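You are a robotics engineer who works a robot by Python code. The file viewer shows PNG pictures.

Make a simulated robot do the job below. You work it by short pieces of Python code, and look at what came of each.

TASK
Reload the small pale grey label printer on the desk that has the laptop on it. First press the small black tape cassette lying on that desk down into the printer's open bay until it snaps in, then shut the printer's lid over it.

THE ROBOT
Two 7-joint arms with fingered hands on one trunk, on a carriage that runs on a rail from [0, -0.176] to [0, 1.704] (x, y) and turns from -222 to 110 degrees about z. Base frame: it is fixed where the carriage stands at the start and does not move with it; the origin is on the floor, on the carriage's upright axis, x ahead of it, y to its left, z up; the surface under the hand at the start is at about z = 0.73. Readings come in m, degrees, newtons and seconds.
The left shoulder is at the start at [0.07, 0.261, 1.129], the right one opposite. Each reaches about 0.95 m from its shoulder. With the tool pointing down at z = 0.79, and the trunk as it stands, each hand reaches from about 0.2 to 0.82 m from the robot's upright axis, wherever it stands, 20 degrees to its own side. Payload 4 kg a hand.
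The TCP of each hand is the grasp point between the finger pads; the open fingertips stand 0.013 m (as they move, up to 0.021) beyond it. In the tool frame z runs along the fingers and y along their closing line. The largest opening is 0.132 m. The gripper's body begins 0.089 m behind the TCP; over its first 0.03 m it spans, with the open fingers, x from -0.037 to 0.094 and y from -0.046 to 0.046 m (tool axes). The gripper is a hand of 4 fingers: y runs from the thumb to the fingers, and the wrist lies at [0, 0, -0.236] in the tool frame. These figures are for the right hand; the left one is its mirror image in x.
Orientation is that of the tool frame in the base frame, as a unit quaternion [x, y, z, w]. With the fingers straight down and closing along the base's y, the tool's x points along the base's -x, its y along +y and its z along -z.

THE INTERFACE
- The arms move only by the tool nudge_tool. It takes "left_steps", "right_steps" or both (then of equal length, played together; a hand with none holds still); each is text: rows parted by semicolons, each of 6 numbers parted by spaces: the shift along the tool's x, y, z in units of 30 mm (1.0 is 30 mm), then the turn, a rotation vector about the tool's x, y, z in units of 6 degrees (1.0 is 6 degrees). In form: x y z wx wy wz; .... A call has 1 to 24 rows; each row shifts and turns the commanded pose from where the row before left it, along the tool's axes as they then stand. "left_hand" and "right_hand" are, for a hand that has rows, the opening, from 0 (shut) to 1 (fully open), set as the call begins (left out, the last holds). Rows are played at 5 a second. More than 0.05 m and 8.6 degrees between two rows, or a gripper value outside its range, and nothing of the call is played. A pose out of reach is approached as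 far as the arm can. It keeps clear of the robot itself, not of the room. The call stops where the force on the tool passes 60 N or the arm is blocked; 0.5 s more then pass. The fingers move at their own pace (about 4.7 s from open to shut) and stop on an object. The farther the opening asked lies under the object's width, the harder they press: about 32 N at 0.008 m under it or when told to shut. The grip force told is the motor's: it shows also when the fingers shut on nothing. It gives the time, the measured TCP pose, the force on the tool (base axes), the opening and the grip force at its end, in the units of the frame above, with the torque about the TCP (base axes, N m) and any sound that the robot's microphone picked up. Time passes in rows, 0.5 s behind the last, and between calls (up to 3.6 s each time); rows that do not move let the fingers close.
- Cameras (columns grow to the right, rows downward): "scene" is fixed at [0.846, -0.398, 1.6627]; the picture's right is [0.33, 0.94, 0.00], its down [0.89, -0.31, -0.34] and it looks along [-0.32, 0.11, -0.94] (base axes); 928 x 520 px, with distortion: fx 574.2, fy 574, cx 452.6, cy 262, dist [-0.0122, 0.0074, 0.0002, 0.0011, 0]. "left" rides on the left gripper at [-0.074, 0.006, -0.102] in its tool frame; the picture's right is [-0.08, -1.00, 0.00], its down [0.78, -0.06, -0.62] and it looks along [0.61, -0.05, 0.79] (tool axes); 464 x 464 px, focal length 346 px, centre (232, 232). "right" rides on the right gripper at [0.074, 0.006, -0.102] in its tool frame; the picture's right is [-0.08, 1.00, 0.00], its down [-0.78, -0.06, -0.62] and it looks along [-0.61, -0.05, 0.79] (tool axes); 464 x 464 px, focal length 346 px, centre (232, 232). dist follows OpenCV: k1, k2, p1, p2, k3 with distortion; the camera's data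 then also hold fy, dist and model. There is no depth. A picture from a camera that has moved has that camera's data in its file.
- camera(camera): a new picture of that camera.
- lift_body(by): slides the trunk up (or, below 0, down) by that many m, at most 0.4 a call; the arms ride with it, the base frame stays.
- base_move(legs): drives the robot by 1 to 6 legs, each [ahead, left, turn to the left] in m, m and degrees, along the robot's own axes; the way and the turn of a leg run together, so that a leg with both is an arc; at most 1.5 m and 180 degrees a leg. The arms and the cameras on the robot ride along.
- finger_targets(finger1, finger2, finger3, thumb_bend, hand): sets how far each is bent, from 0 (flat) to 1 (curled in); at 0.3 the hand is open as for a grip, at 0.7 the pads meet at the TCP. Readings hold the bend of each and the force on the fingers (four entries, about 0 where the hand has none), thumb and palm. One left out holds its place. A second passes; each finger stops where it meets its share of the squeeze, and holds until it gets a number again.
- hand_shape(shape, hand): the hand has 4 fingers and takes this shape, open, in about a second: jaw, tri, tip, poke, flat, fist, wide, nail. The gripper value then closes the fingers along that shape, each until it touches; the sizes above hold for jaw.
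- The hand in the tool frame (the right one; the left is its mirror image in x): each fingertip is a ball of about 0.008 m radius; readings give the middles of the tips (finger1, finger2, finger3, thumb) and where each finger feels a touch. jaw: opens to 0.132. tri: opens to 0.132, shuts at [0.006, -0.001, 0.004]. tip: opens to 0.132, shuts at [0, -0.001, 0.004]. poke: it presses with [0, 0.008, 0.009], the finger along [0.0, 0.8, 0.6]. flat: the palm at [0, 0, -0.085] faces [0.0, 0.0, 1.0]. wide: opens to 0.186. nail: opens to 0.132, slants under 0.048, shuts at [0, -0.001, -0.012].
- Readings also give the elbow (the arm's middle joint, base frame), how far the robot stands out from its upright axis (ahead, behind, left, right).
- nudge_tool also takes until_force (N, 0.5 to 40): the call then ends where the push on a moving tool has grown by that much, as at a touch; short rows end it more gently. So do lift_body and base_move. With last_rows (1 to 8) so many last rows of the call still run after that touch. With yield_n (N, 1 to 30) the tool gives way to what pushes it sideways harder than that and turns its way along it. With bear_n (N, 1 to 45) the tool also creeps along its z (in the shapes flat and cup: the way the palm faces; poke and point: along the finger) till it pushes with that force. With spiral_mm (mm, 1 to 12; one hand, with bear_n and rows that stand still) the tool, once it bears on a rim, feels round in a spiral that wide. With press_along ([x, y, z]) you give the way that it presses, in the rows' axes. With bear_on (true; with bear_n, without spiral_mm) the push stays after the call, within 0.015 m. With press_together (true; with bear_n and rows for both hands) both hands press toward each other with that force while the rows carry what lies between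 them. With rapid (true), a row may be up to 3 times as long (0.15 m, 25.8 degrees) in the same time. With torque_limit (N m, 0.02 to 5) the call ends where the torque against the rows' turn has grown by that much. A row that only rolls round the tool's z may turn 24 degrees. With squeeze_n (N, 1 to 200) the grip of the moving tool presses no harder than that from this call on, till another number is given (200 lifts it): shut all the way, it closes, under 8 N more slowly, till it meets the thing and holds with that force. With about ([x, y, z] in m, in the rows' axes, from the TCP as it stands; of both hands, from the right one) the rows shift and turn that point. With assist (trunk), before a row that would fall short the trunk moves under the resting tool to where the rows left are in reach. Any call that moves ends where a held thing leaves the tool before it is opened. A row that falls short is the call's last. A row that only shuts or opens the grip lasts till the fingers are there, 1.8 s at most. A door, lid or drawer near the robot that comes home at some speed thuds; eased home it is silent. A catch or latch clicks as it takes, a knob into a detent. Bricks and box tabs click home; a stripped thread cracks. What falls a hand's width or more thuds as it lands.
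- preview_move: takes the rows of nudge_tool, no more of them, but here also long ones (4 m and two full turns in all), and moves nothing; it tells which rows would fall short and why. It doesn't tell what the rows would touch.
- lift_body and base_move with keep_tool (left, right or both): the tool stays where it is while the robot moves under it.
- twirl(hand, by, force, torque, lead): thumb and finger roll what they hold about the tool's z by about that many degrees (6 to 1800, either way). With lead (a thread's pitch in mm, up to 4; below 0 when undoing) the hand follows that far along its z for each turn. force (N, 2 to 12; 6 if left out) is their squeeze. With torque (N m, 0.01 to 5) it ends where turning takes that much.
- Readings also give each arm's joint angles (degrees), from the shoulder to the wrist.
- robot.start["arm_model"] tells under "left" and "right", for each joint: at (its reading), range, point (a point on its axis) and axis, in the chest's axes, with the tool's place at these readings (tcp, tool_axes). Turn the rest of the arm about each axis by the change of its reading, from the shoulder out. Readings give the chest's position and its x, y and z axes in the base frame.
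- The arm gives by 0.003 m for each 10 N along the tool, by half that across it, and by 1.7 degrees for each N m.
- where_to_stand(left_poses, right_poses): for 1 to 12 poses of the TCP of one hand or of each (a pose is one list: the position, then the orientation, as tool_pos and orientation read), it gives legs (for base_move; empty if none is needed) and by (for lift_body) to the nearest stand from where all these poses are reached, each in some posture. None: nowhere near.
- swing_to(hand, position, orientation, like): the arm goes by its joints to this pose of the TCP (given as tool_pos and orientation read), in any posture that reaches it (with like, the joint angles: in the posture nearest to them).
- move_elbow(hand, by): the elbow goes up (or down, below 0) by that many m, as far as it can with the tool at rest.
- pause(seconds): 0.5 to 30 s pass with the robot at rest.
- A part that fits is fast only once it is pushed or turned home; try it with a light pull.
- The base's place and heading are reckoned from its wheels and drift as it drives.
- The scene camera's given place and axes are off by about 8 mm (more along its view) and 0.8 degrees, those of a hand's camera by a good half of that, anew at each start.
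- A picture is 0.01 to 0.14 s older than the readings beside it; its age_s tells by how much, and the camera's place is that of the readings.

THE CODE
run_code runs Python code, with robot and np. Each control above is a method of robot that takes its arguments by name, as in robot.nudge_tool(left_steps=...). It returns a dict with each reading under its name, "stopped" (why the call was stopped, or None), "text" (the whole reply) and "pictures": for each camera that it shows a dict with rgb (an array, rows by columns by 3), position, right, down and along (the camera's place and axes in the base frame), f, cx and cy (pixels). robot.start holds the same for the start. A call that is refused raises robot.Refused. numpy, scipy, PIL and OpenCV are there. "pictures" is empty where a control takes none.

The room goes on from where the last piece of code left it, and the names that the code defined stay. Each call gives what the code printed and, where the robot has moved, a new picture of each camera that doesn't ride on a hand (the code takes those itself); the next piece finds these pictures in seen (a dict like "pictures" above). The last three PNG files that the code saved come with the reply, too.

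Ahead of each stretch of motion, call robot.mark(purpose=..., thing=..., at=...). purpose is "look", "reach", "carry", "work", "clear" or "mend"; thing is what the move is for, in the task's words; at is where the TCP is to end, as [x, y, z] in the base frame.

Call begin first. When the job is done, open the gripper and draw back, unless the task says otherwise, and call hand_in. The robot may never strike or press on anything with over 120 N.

Request:
begin()

```text
The code runs in /workdir/runs/start0.
time_s: 0.0
left_tool_pos: [0.5587, -0.0377, 1.0932]
left_orientation: [-0.001, 1.0, 0.0, 0.0]
left_contact_force: [-0.4, -0.1, -0.1]
left_wrist_torque: [0.01, 0.0, 0.0]
left_gripper_width: 0.1317
left_grasp_force: 0.1
left_shape: jaw
left_bend: [0.3, 0.3, 0.3, 0.3]
left_finger forces: [0.1, 0.0, 0.0, 0.0, 0.0, 0.1]
left_fingertips: [[-0.0231, 0.0735, 0.0054], [-0.0001, 0.0736, 0.0051], [0.0235, 0.0735, 0.0045], [-0.0008, -0.0762, 0.0033]]
left_joint angles: [106.0, 3.5, -82.0, 60.7, -80.1, 105.4, -30.3]
left_elbow: [0.4286, 0.2546, 1.2351]
right_tool_pos: [0.4254, -0.521, 1.0082]
right_orientation: [-0.001, 1.0, 0.0, 0.0]
right_contact_force: [0.2, 0.1, 0.9]
right_wrist_torque: [-0.02, -0.03, 0.01]
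right_gripper_width: 0.132
right_grasp_force: 0.0
right_shape: jaw
right_bend: [0.3, 0.3, 0.3, 0.3]
right_finger forces: [0.0, 0.1, 0.0, 0.1, 0.0, 0.1]
right_fingertips: [[0.0231, 0.074, 0.0044], [-0.0004, 0.0737, 0.005], [-0.0232, 0.0743, 0.004], [0.0, -0.0755, 0.0038]]
right_joint angles: [50.7, 81.0, -26.4, 98.8, -92.1, 115.2, 104.1]
right_elbow: [0.1427, -0.6259, 1.1078]
trunk travel left (down, up): [-0.606, 0.334]
robot x, y, heading: [-0.0016, -0.0001, -0.0]
stands out: [0.666, 0.219, 1.914, 0.693]
chest position: [-0.0005, -0.0001, 1.1288]
chest axes: [[1.0, 0.0, 0.0], [0.0, 1.0, 0.0], [0.0, 0.0, 1.0]]
at 0 s; pictures: scene
```

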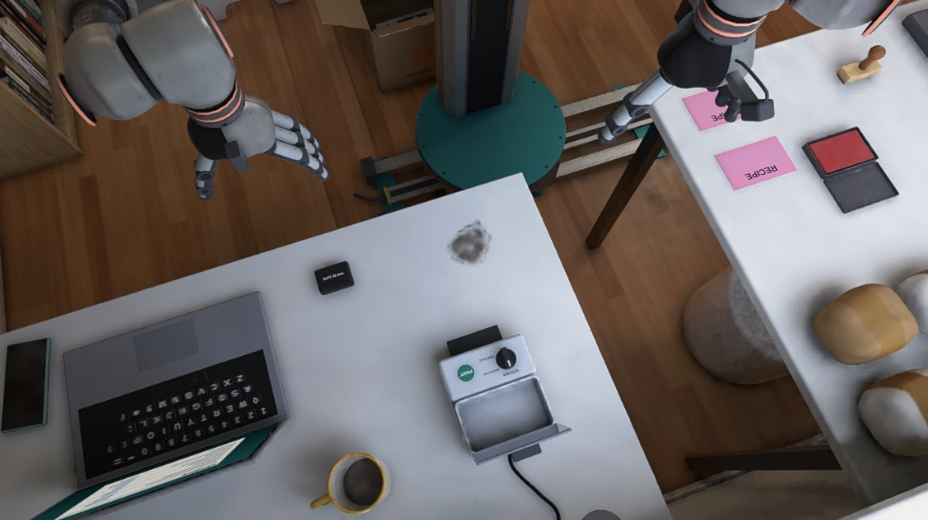

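```python
import cv2
from PIL import Image
from scipy.spatial.transform import Rotation as R
S=robot.start
print(S.keys())
p=S['pictures']['scene']
print({k:v for k,v in p.items() if k!='rgb'})
print(S['arm_model'])
def ray(p,u,v):
    f=p['f']; fy=p.get('fy',f)
    K=np.array([[f,0,p['cx']],[0,fy,p['cy']],[0,0,1.]])
    d=np.array(p.get('dist',[0,0,0,0,0]),float)
    x,y=cv2.undistortPoints(np.array([[[u,v]]],float),K,d)[0,0]
    r=np.array(p['right'])*x+np.array(p['down'])*y+np.array(p['along'])
    return np.array(p['position']),r/np.linalg.norm(r)
def hit(p,u,v,z):
    o,r=ray(p,u,v); return o+r*(z-o[2])/r[2]
def proj(p,X):
    X=np.atleast_2d(X)-np.array(p['position'])
    c=np.stack([X@np.array(p['right']),X@np.array(p['down']),X@np.array(p['along'])],1)
    f=p['f']; fy=p.get('fy',f)
    K=np.array([[f,0,p['cx']],[0,fy,p['cy']],[0,0,1.]])
    d=np.array(p.get('dist',[0,0,0,0,0]),float)
    return cv2.projectPoints(c,np.zeros(3),np.zeros(3),K,d)[0][:,0]
def crop(p,x0,y0,x1,y1,s,name,gamma=1):
    a=p['rgb'][y0:y1,x0:x1]
    if gamma!=1: a=(255*(a/255.)**gamma).astype(np.uint8)
    Image.fromarray(a).resize(((x1-x0)*s,(y1-y0)*s),Image.BICUBIC).save(name)
crop(p,420,310,590,480,6,'a.png')
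crop(p,300,245,370,310,12,'b.png',0.6)
for uv in [(335,278),(500,410),(520,174),(0,333)]: print(hit(p,*uv,0.73))
```

```text
dict_keys(['stopped', 'text', 'time_s', 'left_tool_pos', 'left_orientation', 'left_contact_force', 'left_wrist_torque', 'left_gripper_width', 'left_grasp_force', 'left_shape', 'left_bend', 'left_finger forces', 'left_fingertips', 'left_joint angles', 'left_elbow', 'right_tool_pos', 'right_orientation', 'right_contact_force', 'right_wrist_torque', 'right_gripper_width', 'right_grasp_force', 'right_shape', 'right_bend', 'right_finger forces', 'right_fingertips', 'right_joint angles', 'right_elbow', 'trunk travel left (down, up)', 'robot x, y, heading', 'stands out', 'chest position', 'chest axes', 'pictures', 'arm_model'])
{'position': array([ 0.846 , -0.398 ,  1.6627]), 'right': array([0.3321, 0.9433, 0.    ]), 'down': array([ 0.886 , -0.3119, -0.343 ]), 'along': array([-0.3236,  0.1139, -0.9393]), 'f': 574.2, 'cx': 452.6, 'cy': 262.0, 'fy': 574.0, 'dist': array([-0.0122,  0.0074,  0.0002,  0.0011,  0.    ]), 'model': 'radial', 'age_s': 0.11}
{'left': {'at': [106.0, 3.49, -81.97, 60.69, -80.08, 105.44, -30.32], 'range': [[-66.0, 170.0], [-23.0, 147.0], [-147.0, 147.0], [2.0, 144.0], [-164.0, 164.0], [-115.0, 115.0], [-172.0, 172.0]], 'point': [[0.07, 0.1879, 0.0], [0.07, 0.261, 0.0], [0.1773, 0.2678, 0.0308], [0.4281, 0.2527, 0.1072], [0.5055, 0.1815, 0.1406], [0.5589, -0.0381, 0.2004], [0.5589, -0.0381, 0.1454]], 'axis': [[0.0, -1.0, 0.0], [-0.2756, 0.0, 0.9613], [-0.9595, -0.0608, -0.2751], [0.281, -0.1393, -0.9495], [-0.4866, 0.8321, -0.2661], [0.8632, 0.5048, 0.0], [0.0, -0.0001, 1.0]], 'slides': [False, False, False, False, False, False, False], 'tcp': [0.5589, -0.0381, -0.036], 'tool_axes': [[-1.0, 0.0, 0.0], [0.0, 1.0, 0.0001], [0.0, 0.0001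, -1.0]]}, 'right': {'at': [50.73, 81.04, -26.43, 98.84, -92.14, 115.16, 104.07], 'range': [[-66.0, 170.0], [-23.0, 147.0], [-147.0, 147.0], [2.0, 144.0], [-164.0, 164.0], [-115.0, 115.0], [-172.0, 172.0]], 'point': [[0.07, -0.188, 0.0], [0.07, -0.2611, 0.0], [0.0835, -0.3715, -0.011], [0.1433, -0.6269, -0.0237], [0.2443, -0.6339, 0.0202], [0.4258, -0.5216, 0.1157], [0.4258, -0.5216, 0.0607]], 'axis': [[0.0, -1.0, 0.0], [-0.633, 0.0, -0.7742], [0.1205, -0.9878, -0.0986], [-0.4031, -0.1395, 0.9045], [0.8779, 0.2203, 0.4252], [-0.2433, 0.9699, -0.0001], [0.0, -0.0001, -1.0]], 'slides': [False, False, False, False, False, False, False], 'tcp': [0.4258, -0.5216, -0.1207], 'tool_axes': [[-1.0, -0.0002, 0.0], [-0.0002, 1.0, -0.0001], [0.0, -0.0001, -1.0]]}}
[ 0.48526896 -0.48471861  0.73      ]
[ 0.78462395 -0.29701875  0.73      ]
[ 0.40369033 -0.11142027  0.73      ]
[ 0.39280985 -1.0381495   0.73      ]
at 0 s; pictures: a.png, b.png
```

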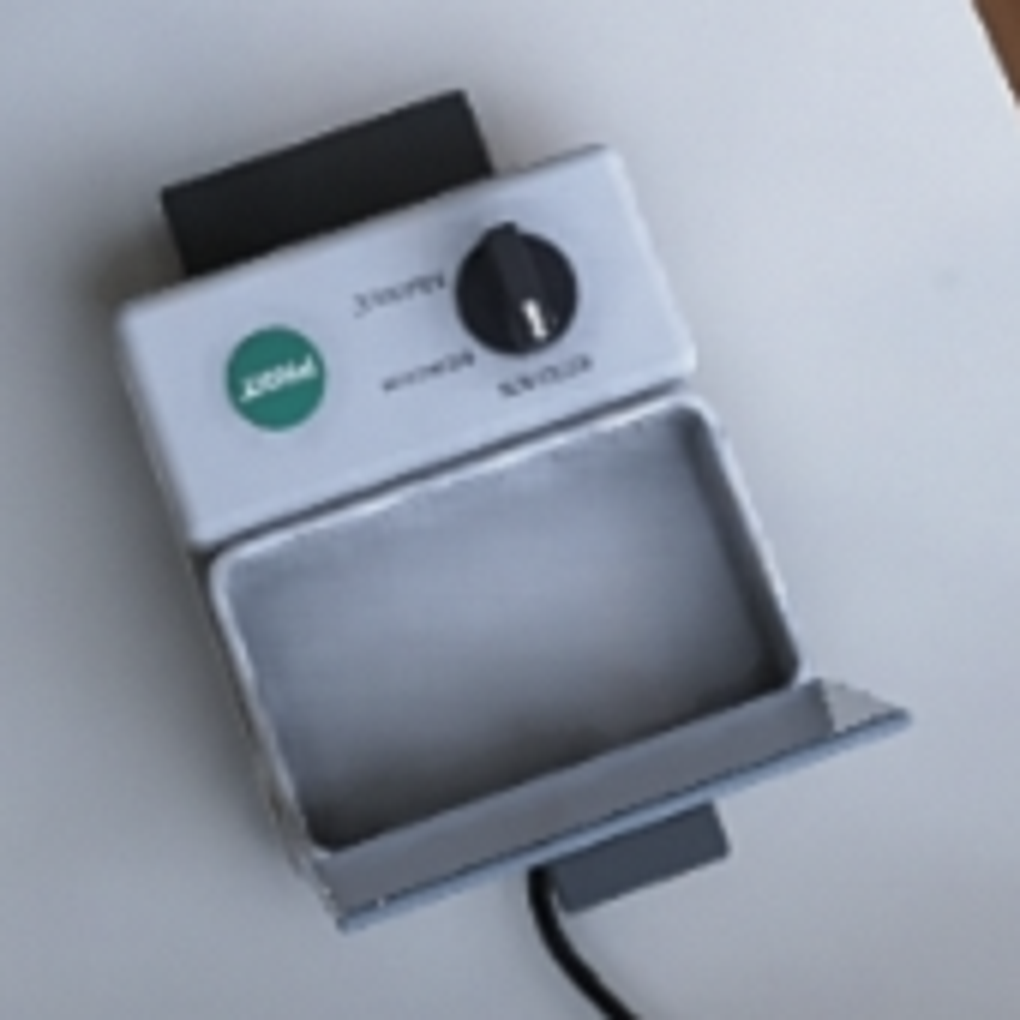

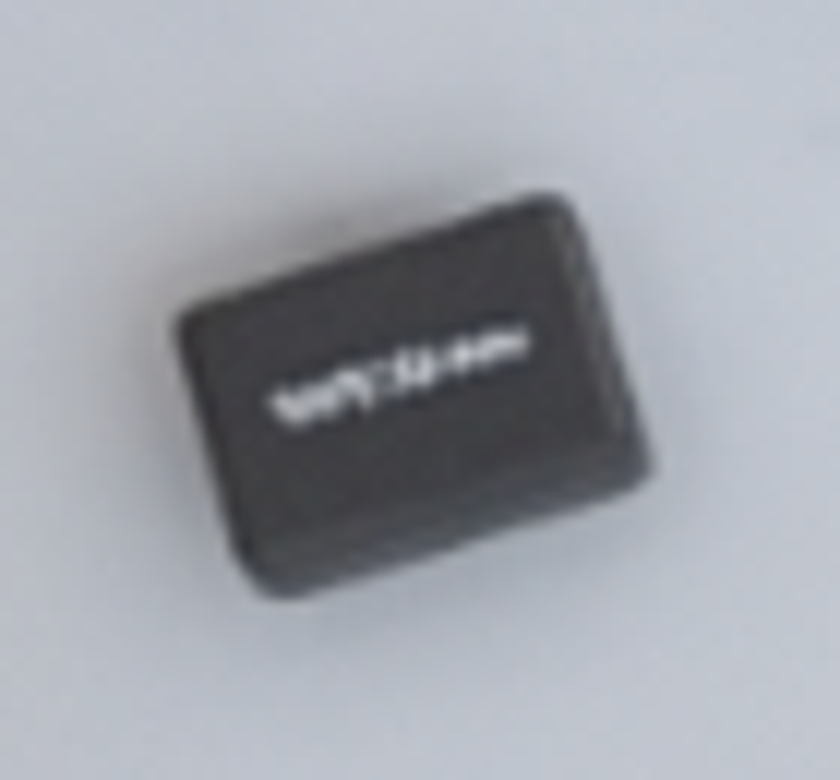

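```python
pl0=robot.camera(camera='left')['pictures']['left']
pr0=robot.camera(camera='right')['pictures']['right']
ps0=p
crop(pl0,0,0,464,464,2,'a.png'); crop(pr0,0,0,464,464,2,'b.png')
for q in (pl0,pr0): print({k:v for k,v in q.items() if k!='rgb'})
ims=[robot.camera(camera='scene')['pictures']['scene']['rgb'].astype(float) for i in range(4)]
print([np.abs(i-ims[0]).mean() for i in ims])
```

```text
{'position': array([ 0.633 , -0.0316,  1.195 ]), 'right': array([ 0.0773, -0.997 ,  0.    ]), 'down': array([-0.7848, -0.0609,  0.6168]), 'along': array([-0.6149, -0.0477, -0.7871]), 'f': 345.8, 'cx': 232.0, 'cy': 232.0, 'age_s': 0.096}
{'position': array([ 0.3518, -0.5148,  1.1093]), 'right': array([7.840e-02, 9.969e-01, 7.000e-04]), 'down': array([ 0.7854, -0.0623,  0.616 ]), 'along': array([ 0.6141, -0.0477, -0.7878]), 'f': 345.8, 'cx': 232.0, 'cy': 232.0, 'age_s': 0.104}
[np.float64(0.0), np.float64(0.7993299624226349), np.float64(0.8002901193633952), np.float64(0.7998618479221927)]
at 0 s; pictures: a.png, b.png
```

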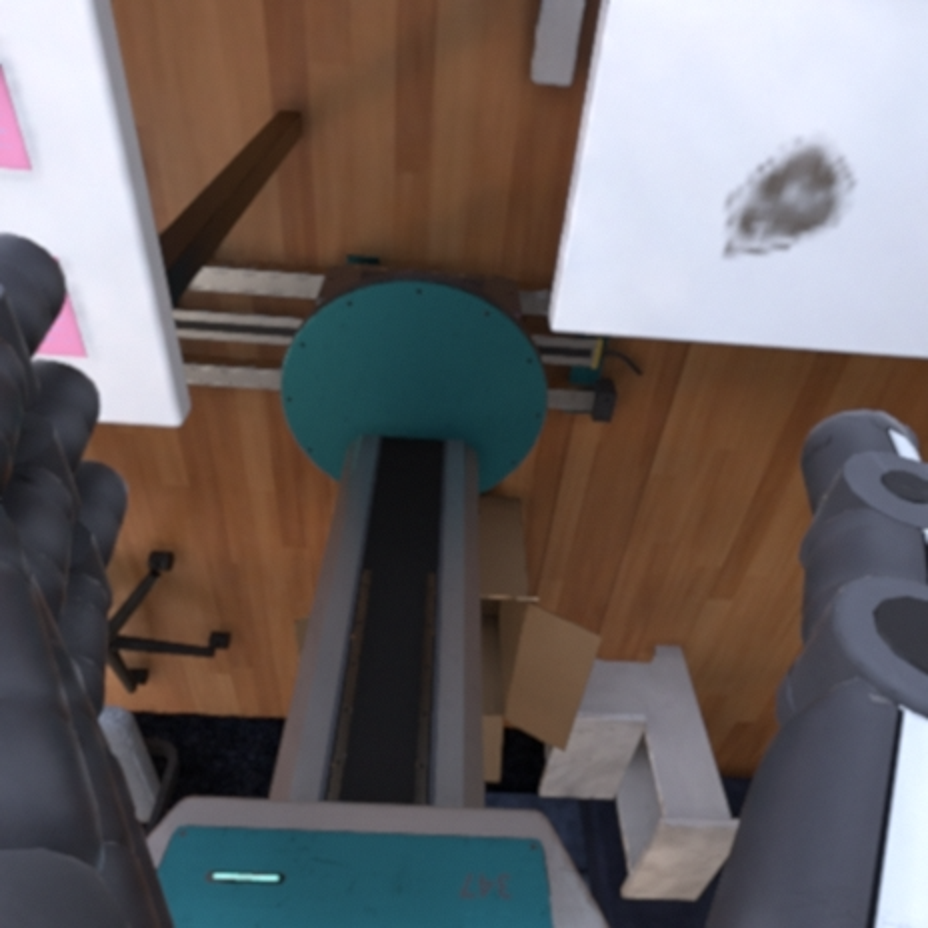

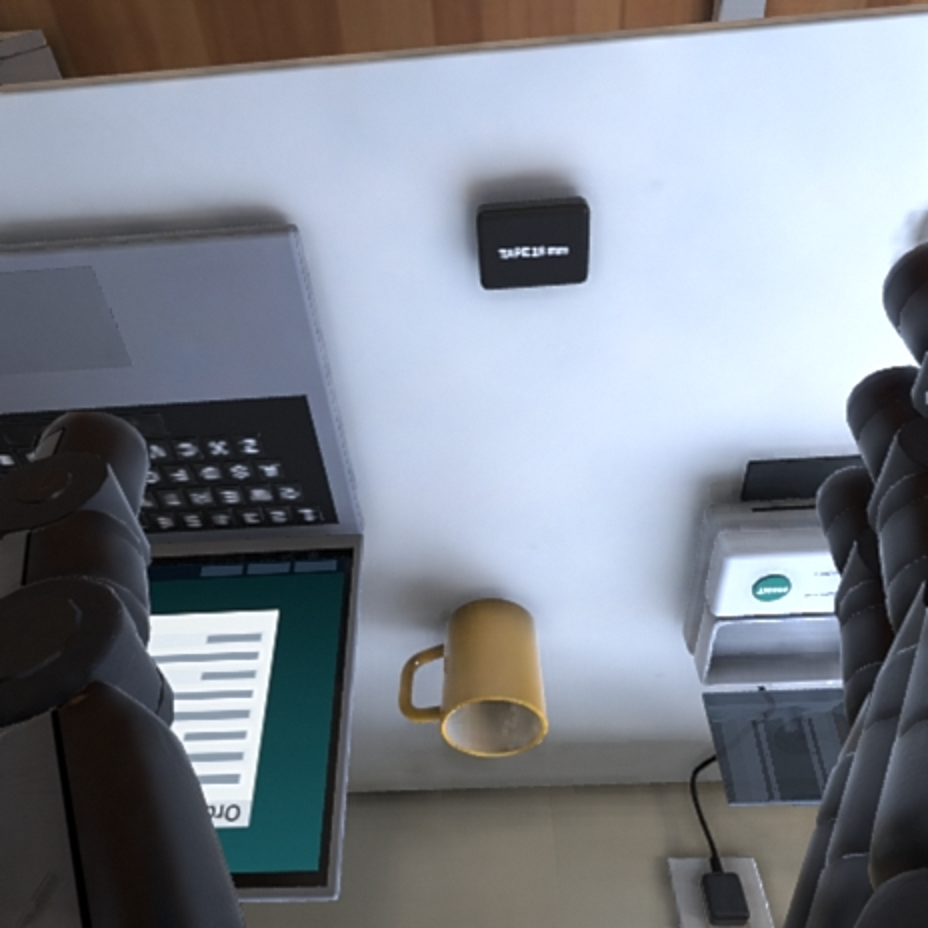

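```python
def avg(cam,n=6):
    qs=[robot.camera(camera=cam)['pictures'][cam] for i in range(n)]
    q=dict(qs[-1]); q['rgb']=np.mean([x['rgb'].astype(float) for x in qs],0).round().astype(np.uint8); return q
ps0=avg('scene'); pr0=avg('right')
crop(pr0,330,215,450,415,6,'a.png',0.8)
crop(pr0,225,85,305,160,12,'b.png',0.5)
crop(ps0,445,365,580,470,9,'c.png',1)
```

```text
at 0 s; pictures: a.png, b.png, c.png
```

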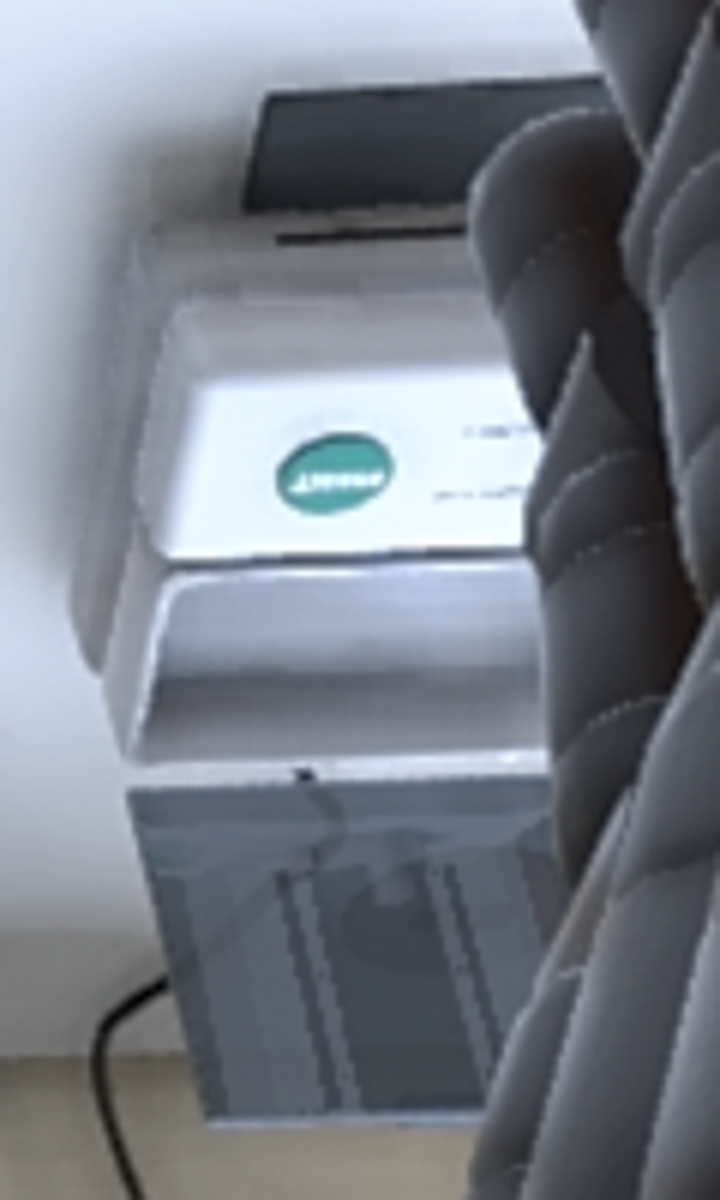

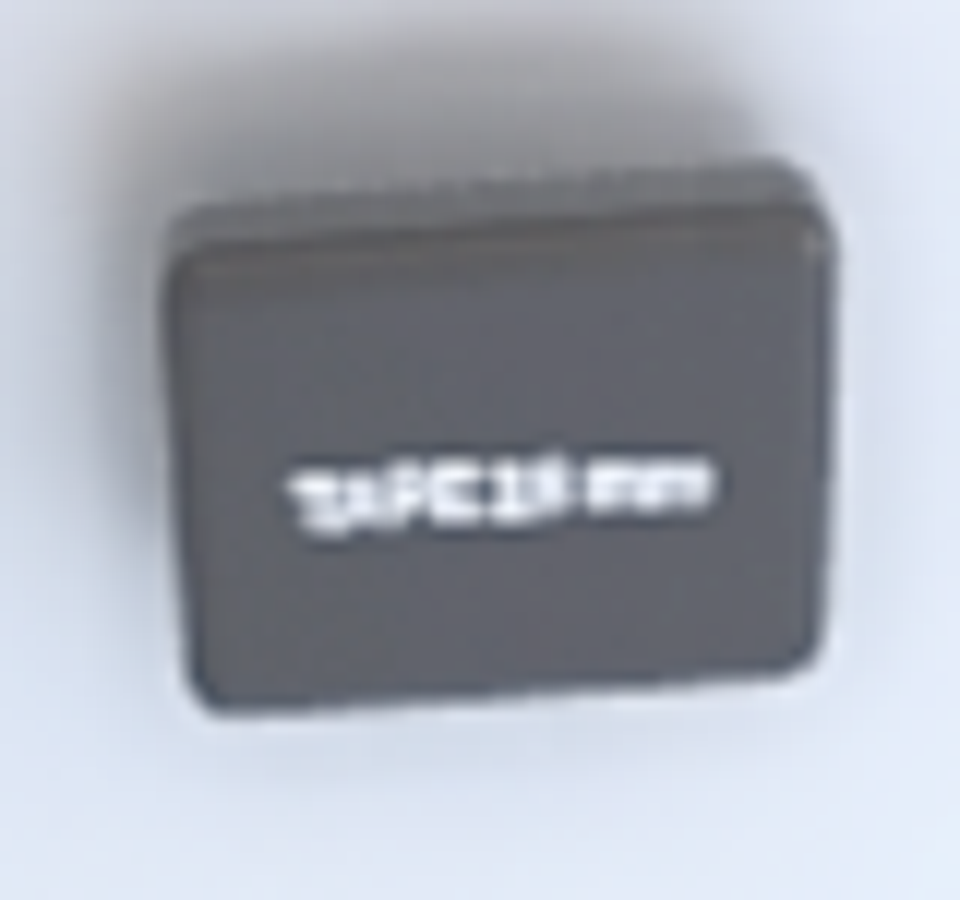

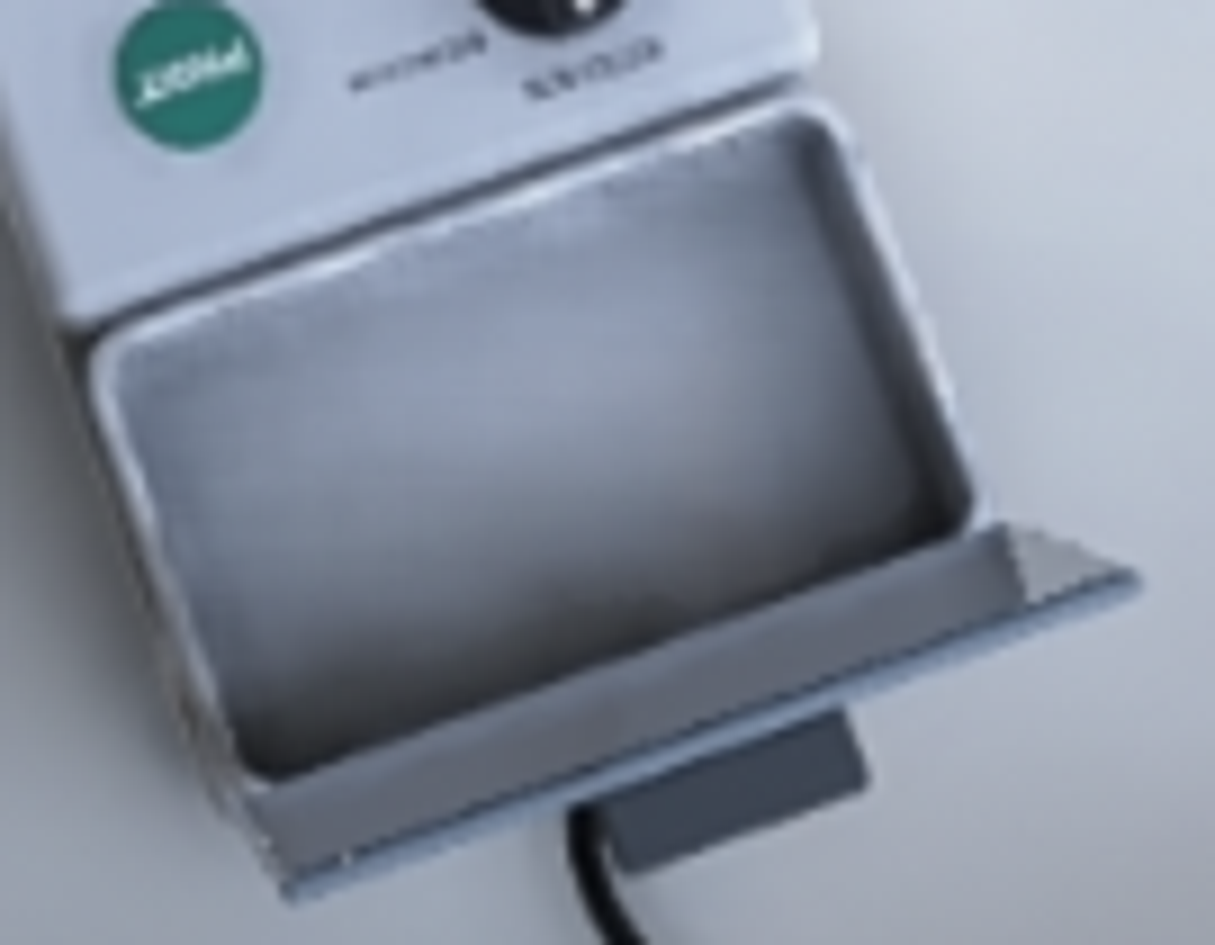

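```python
np.set_printoptions(precision=4,suppress=True)
def tri(*obs):
    A=np.zeros((3,3));b=np.zeros(3);rs=[]
    for p,u,v in obs:
        o,r=ray(p,u,v);M=np.eye(3)-np.outer(r,r);A+=M;b+=M@o;rs.append((o,M))
    X=np.linalg.solve(A,b)
    return X,[round(float(np.linalg.norm(M@(X-o))),4) for o,M in rs]
sc=lambda U,V:(ps0,445+U/9,365+V/9)
sa=lambda U,V:(ps0,420+U/6,310+V/6)
sb=lambda U,V:(ps0,300+U/12,245+V/12)
ra=lambda U,V:(pr0,330+U/6,215+V/6)
rb=lambda U,V:(pr0,225+U/12,85+V/12)
print('btn',tri(sc(190,75),ra(335,476)))
print('lid top corner',tri(sc(283,893),ra(207,1125)))
print('lid low corner',tri(sc(235,800),ra(128,792)))
print('bay front corner',tri(sc(103,355),ra(170,582)))
print('tray corner',tri(sa(160,188),ra(266,93)))
print('cass text',tri(sb(400,375),rb(502,492)))
print('cass c1',tri(sb(178,315),rb(175,262)))
print('cass c2',tri(sb(555,195),rb(825,215)))
print('desk corner',tri((ps0,522,173),(pl0,276,165)))
print('stain',tri((ps0,469,242),(pl0,395,98)))
for z in (0.74,0.75,0.76):
    print(z,[hit(*rb(*q),z) for q in [(162,250),(838,200),(820,675),(195,720)]])
```

```text
btn (array([ 0.7219, -0.3336,  0.7924]), [0.0011, 0.0011])
lid top corner (array([ 0.8483, -0.3673,  0.8763]), [0.0013, 0.0013])
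lid low corner (array([ 0.8329, -0.3665,  0.7985]), [0.0013, 0.0013])
bay front corner (array([ 0.7601, -0.3633,  0.7896]), [0.0018, 0.0018])
tray corner (array([ 0.6546, -0.3422,  0.7367]), [0.0015, 0.0015])
cass text (array([ 0.4906, -0.4865,  0.7527]), [0.0021, 0.0021])
cass c1 (array([ 0.4698, -0.514 ,  0.7485]), [0.002, 0.002])
cass c2 (array([ 0.4702, -0.4586,  0.7482]), [0.0017, 0.0017])
desk corner (array([ 0.4098, -0.1121,  0.7463]), [0.0009, 0.0009])
stain (array([ 0.5097, -0.248 ,  0.748 ]), [0.0037, 0.0037])
0.74 [array([ 0.4718, -0.5171,  0.74  ]), array([ 0.4721, -0.458 ,  0.74  ]), array([ 0.5159, -0.4582,  0.74  ]), array([ 0.5158, -0.5169,  0.74  ])]
0.75 [array([ 0.4686, -0.517 ,  0.75  ]), array([ 0.4689, -0.4595,  0.75  ]), array([ 0.5115, -0.4597,  0.75  ]), array([ 0.5113, -0.5168,  0.75  ])]
0.76 [array([ 0.4653, -0.5169,  0.76  ]), array([ 0.4656, -0.4611,  0.76  ]), array([ 0.507 , -0.4613,  0.76  ]), array([ 0.5069, -0.5168,  0.76  ])]
at 0 s; pictures: none, as the robot has not moved
```

```python
for nm,q in dict(fl=(85,345),fr=(835,85),br=(1005,520),bl=(235,800),ifl=(112,358),ifr=(818,108),ibr=(982,520),ibl=(255,790)).items(): print(nm,hit(*sc(*q),0.791))
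for nm,q in dict(l=(283,893),r=(1140,575),t1=(595,810),t2=(848,708),t3=(872,785),t4=(628,880)).items(): print(nm,hit(*sc(*q),0.875))
print('knob',hit(*sa(517,290),0.80))
last=S
def ori(tilt,yaw=0):
    # tilt>0: fingers point away from the robot (+x)
    return R.from_euler('z',yaw,degrees=True)*R.from_euler('y',-tilt,degrees=True)*R.from_quat([0,1,0,0])
print(ori(20).as_matrix())
def pose(r=None):
    r=r or last
    return np.array(r['right_tool_pos']),R.from_quat(r['right_orientation'])
def rows_from(poses,start=None):
    P,Q=start or pose(); out=[]
    for p_,q_ in poses:
        d=Q.inv().apply(np.array(p_)-P)/0.03; w=np.degrees((Q.inv()*q_).as_rotvec())/6
        out.append(' '.join('%.4f'%x for x in np.r_[d,w])); P,Q=np.array(p_),q_
    return '; '.join(out)
def bez(ctrl,Q1,n,start=None,ease=True):
    P,Q=start or pose(); C=np.array([P]+[np.array(c,float) for c in ctrl]); rv=(Q.inv()*Q1).as_rotvec()
    def B(t):
        c=C.copy()
        while len(c)>1: c=c[:-1]*(1-t)+c[1:]*t
        return c[0]
    ts=np.linspace(0,1,200); pts=np.array([B(t) for t in ts]); s=np.r_[0,np.cumsum(np.linalg.norm(np.diff(pts,axis=0),axis=1))]; s=s/max(s[-1],1e-9)
    out=[]
    for i in range(1,n+1):
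        u=i/n
        if ease: u=0.5*u+0.5*(3*u*u-2*u**3)
        out.append((B(np.interp(u,s,ts)),Q*R.from_rotvec(rv*u)))
    return out
def show(r):
    global last
    last=r
    print('stopped:',r['stopped'])
    print('\n'.join(l for l in r['text'].split('\n') if not l.startswith(('left_','chest axes','stands out','trunk'))))
for t in (15,18,22):
    print(t,robot.preview_move(right_steps=rows_from([([0.487,-0.488,0.755],ori(t)),([0.55,-0.45,0.86],ori(t)),([0.78,-0.303,0.85],ori(t)),([0.792,-0.303,0.785],ori(t)),([0.80,-0.303,0.92],ori(t+5)),([0.86,-0.303,0.885],ori(t+12))]))['text'])
```

```text
fl [ 0.7572 -0.3639  0.791 ]
fr [ 0.7588 -0.2311  0.791 ]
br [ 0.8333 -0.2318  0.791 ]
bl [ 0.8324 -0.365   0.791 ]
ifl [ 0.7607 -0.3604  0.791 ]
ifr [ 0.7614 -0.2353  0.791 ]
ibr [ 0.8321 -0.2353  0.791 ]
ibl [ 0.832  -0.3615  0.791 ]
l [ 0.848  -0.3661  0.875 ]
r [ 0.8483 -0.2321  0.875 ]
t1 [ 0.8523 -0.3196  0.875 ]
t2 [ 0.8514 -0.2797  0.875 ]
t3 [ 0.8624 -0.2805  0.875 ]
t4 [ 0.8628 -0.3186  0.875 ]
knob [ 0.7215 -0.2686  0.8   ]
[[-0.9397  0.      0.342 ]
 [ 0.      1.      0.    ]
 [-0.342   0.     -0.9397]]
15 every row is in reach
right fingertips at the last pose, as now bent (base frame): [[0.843, -0.23, 0.87], [0.863, -0.23, 0.88], [0.884, -0.23, 0.891], [0.863, -0.379, 0.881]]
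18 every row is in reach
right fingertips at the last pose, as now bent (base frame): [[0.844, -0.23, 0.869], [0.863, -0.23, 0.881], [0.883, -0.23, 0.892], [0.863, -0.379, 0.882]]
22 every row is in reach
right fingertips at the last pose, as now bent (base frame): [[0.845, -0.23, 0.868], [0.864, -0.23, 0.881], [0.883, -0.23, 0.894], [0.863, -0.379, 0.882]]
at 0 s; pictures: scene
```

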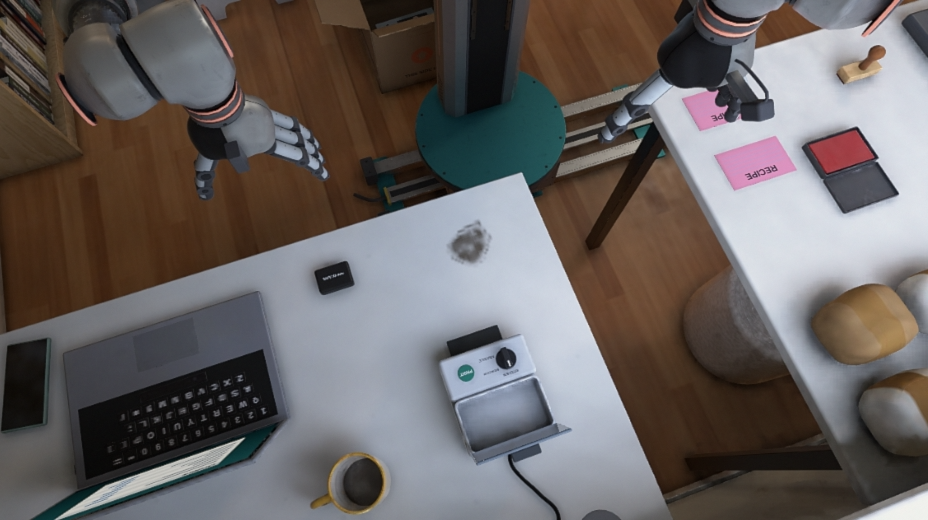

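```python
robot.mark(purpose='reach',thing='small black tape cassette',at=[0.4866,-0.488,0.756])
last=robot.hand_shape(shape='tip',hand='right')
Q15=ori(15)
path=bez([[0.455,-0.49,0.89],[0.472,-0.488,0.809]],Q15,9)
show(robot.nudge_tool(right_steps=rows_from(path),right_hand=0.62))
pr1=avg('right',4); crop(pr1,0,0,464,464,2,'a.png',0.7)
```

```text
stopped: None
time_s: 3.2
right_tool_pos: [0.4721, -0.4891, 0.8079]
right_orientation: [0.003, 0.992, -0.001, 0.129]
right_contact_force: [0.2, 0.7, 0.9]
right_wrist_torque: [0.02, 0.02, -0.02]
right_gripper_width: 0.08
right_grasp_force: 0.2
right_shape: tip
right_bend: [0.02, 0.45, 0.02, 0.46]
right_finger forces: [0.1, 0.0, 0.0, 0.0, 0.0, 0.1]
right_fingertips: [[0.0226, 0.1022, -0.0122], [0.0, 0.0494, 0.004], [-0.0231, 0.1017, -0.0117], [0.0004, -0.051, 0.005]]
right_joint angles: [27.5, 84.6, -37.3, 106.5, -102.8, 68.3, 111.6]
right_elbow: [0.1166, -0.6297, 1.0938]
right joints allow a turn about the tool's z of: [60.0, -280.0]
robot x, y, heading: [-0.0016, -0.0001, -0.0]
chest position: [-0.0004, -0.0001, 1.1289]
at 3 s; pictures: scene, a.png
```

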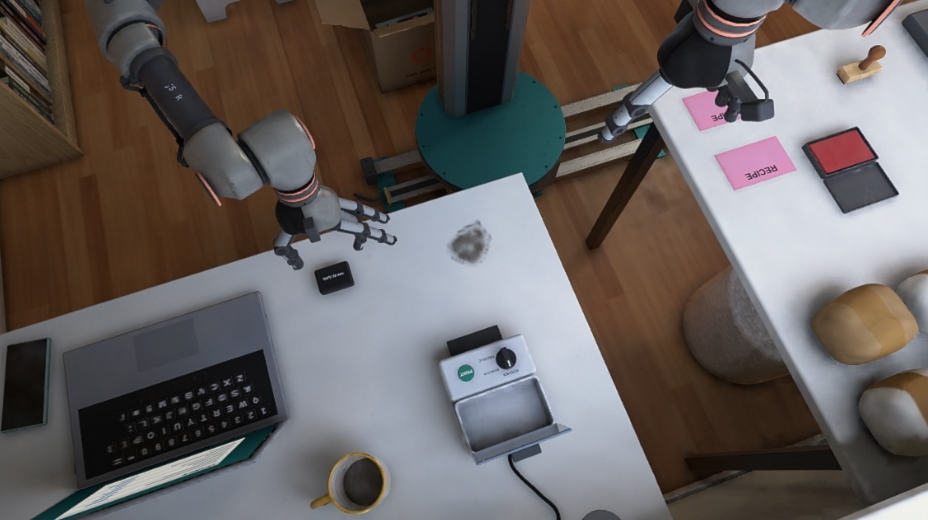

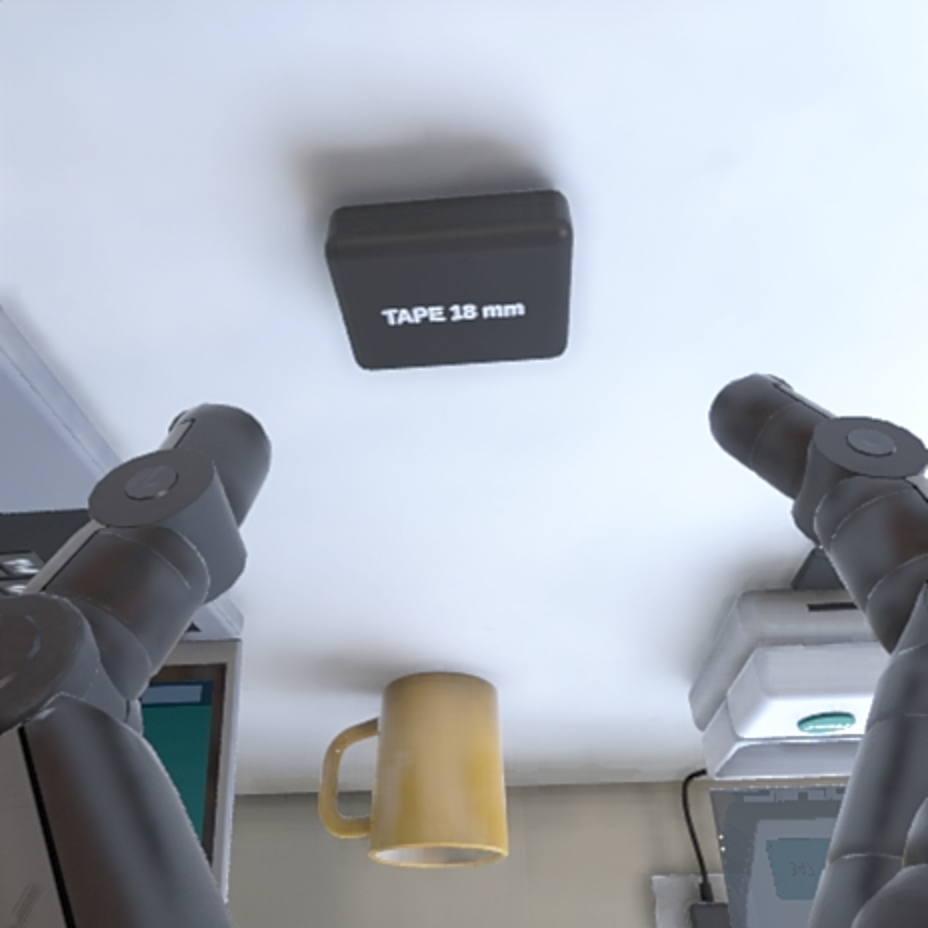

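```python
r1=lambda U,V:(pr1,U/2,V/2)
print('text',tri(r1(453,313),rb(502,492)))
print('far l',tri(r1(361,367),rb(203,708)))
print('far r',tri(r1(564,354),rb(812,665)))
print('btn',tri(r1(826,724),ra(335,478)), tri(r1(826,724),ra(335,478),sc(190,75)))
for z in (0.746,0.748,0.750,0.752):
    print(z,[hit(*r1(*q),z) for q in [(453,313),(326,256),(573,238),(567,356),(358,371)]])
for z in (0.728,0.73,0.732): print(z,[hit(*r1(*q),z) for q in [(345,206),(552,189)]],[hit(*rb(*q),z) for q in [(220,205),(760,158)]])
P,Q=pose()
tips=P+Q.apply(np.array(last['right_fingertips']))
print(tips); print(proj(pr1,tips)*2); print(proj(ps0,tips))
ps1=avg('scene',4)
crop(ps1,265,200,405,300,8,'a.png',0.8)
print((proj(ps0,tips)-[265,200])*8)
```

```text
text (array([ 0.491 , -0.4898,  0.7515]), [0.0013, 0.0013])
far l (array([ 0.5097, -0.5173,  0.7497]), [0.0014, 0.0014])
far r (array([ 0.5114, -0.461 ,  0.7477]), [0.0008, 0.0008])
btn (array([ 0.7241, -0.3341,  0.7913]), [0.0002, 0.0002]) (array([ 0.7222, -0.3341,  0.7923]), [0.0011, 0.0007, 0.0016])
0.746 [array([ 0.4951, -0.4914,  0.746 ]), array([ 0.4745, -0.5204,  0.746 ]), array([ 0.4749, -0.4607,  0.746 ]), array([ 0.5138, -0.4606,  0.746 ]), array([ 0.5139, -0.5206,  0.746 ])]
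0.748 [array([ 0.4934, -0.4912,  0.748 ]), array([ 0.4731, -0.5199,  0.748 ]), array([ 0.4735, -0.461 ,  0.748 ]), array([ 0.5118, -0.4609,  0.748 ]), array([ 0.5119, -0.52  ,  0.748 ])]
0.75 [array([ 0.4917, -0.4911,  0.75  ]), array([ 0.4716, -0.5193,  0.75  ]), array([ 0.4721, -0.4613,  0.75  ]), array([ 0.5099, -0.4612,  0.75  ]), array([ 0.51  , -0.5195,  0.75  ])]
0.752 [array([ 0.49 , -0.491,  0.752]), array([ 0.4702, -0.5188,  0.752 ]), array([ 0.4707, -0.4616,  0.752 ]), array([ 0.5079, -0.4615,  0.752 ]), array([ 0.508 , -0.5189,  0.752 ])]
0.728 [array([ 0.4727, -0.5169,  0.728 ]), array([ 0.4728, -0.4641,  0.728 ])] [array([ 0.4721, -0.5117,  0.728 ]), array([ 0.4718, -0.4632,  0.728 ])]
0.73 [array([ 0.4715, -0.5165,  0.73  ]), array([ 0.4716, -0.4643,  0.73  ])] [array([ 0.4715, -0.5117,  0.73  ]), array([ 0.4712, -0.4635,  0.73  ])]
0.732 [array([ 0.4703, -0.516 ,  0.732 ]), array([ 0.4703, -0.4645,  0.732 ])] [array([ 0.4709, -0.5117,  0.732 ]), array([ 0.4705, -0.4638,  0.732 ])]
[[ 0.4478 -0.3867  0.8138]
 [ 0.4734 -0.4397  0.804 ]
 [ 0.4921 -0.3875  0.825 ]
 [ 0.4727 -0.5401  0.803 ]]
[[1156.5567  317.6878]
 [ 723.7144  409.9996]
 [1017.4638  543.6813]
 [ 192.9473  438.6729]]
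[[377.3602 221.695 ]
 [351.1841 247.9858]
 [384.1655 243.2346]
 [290.4629 267.3042]]
[[898.8819 173.5601]
 [689.4724 383.8864]
 [953.3244 345.8768]
 [203.7031 538.4338]]
at 3 s; pictures: a.png
```

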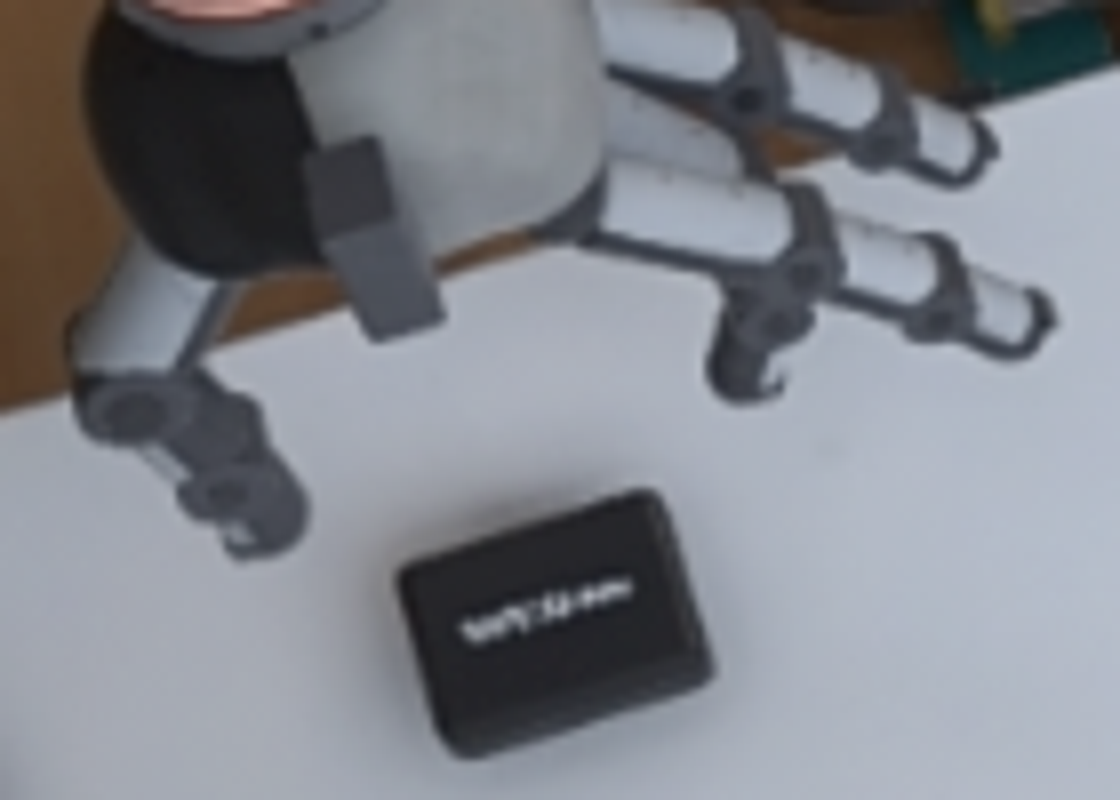

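```python
L1=last
crop(pr1,70,180,150,260,12,'a.png',0.6)
crop(pr1,340,170,420,250,12,'b.png',0.6)
crop(ps0,180,130,340,210,8,'c.png',0.6)
P0,Q0=pose(S); tips0=P0+Q0.apply(np.array(S['right_fingertips']))
print((proj(ps0,tips0)-[180,130])*8, proj(pr0,tips0)*2)
PL=np.array(S['left_tool_pos']);QL=R.from_quat(S['left_orientation']); tipsL=PL+QL.apply(np.array(S['left_fingertips']))
print(proj(ps0,tipsL))
```

```text
[[1008.223   136.0088]
 [1043.1554  256.1895]
 [1080.8529  368.6745]
 [ 136.7584  525.7694]] [[909.7694 278.8537]
 [865.625  400.4116]
 [839.6173 498.4696]
 [ 66.6608 455.5826]]
[[725.71   115.7656]
 [716.4564 100.0951]
 [707.1104  84.2518]
 [602.2767 135.8617]]
at 3 s; pictures: a.png, b.png, c.png
```

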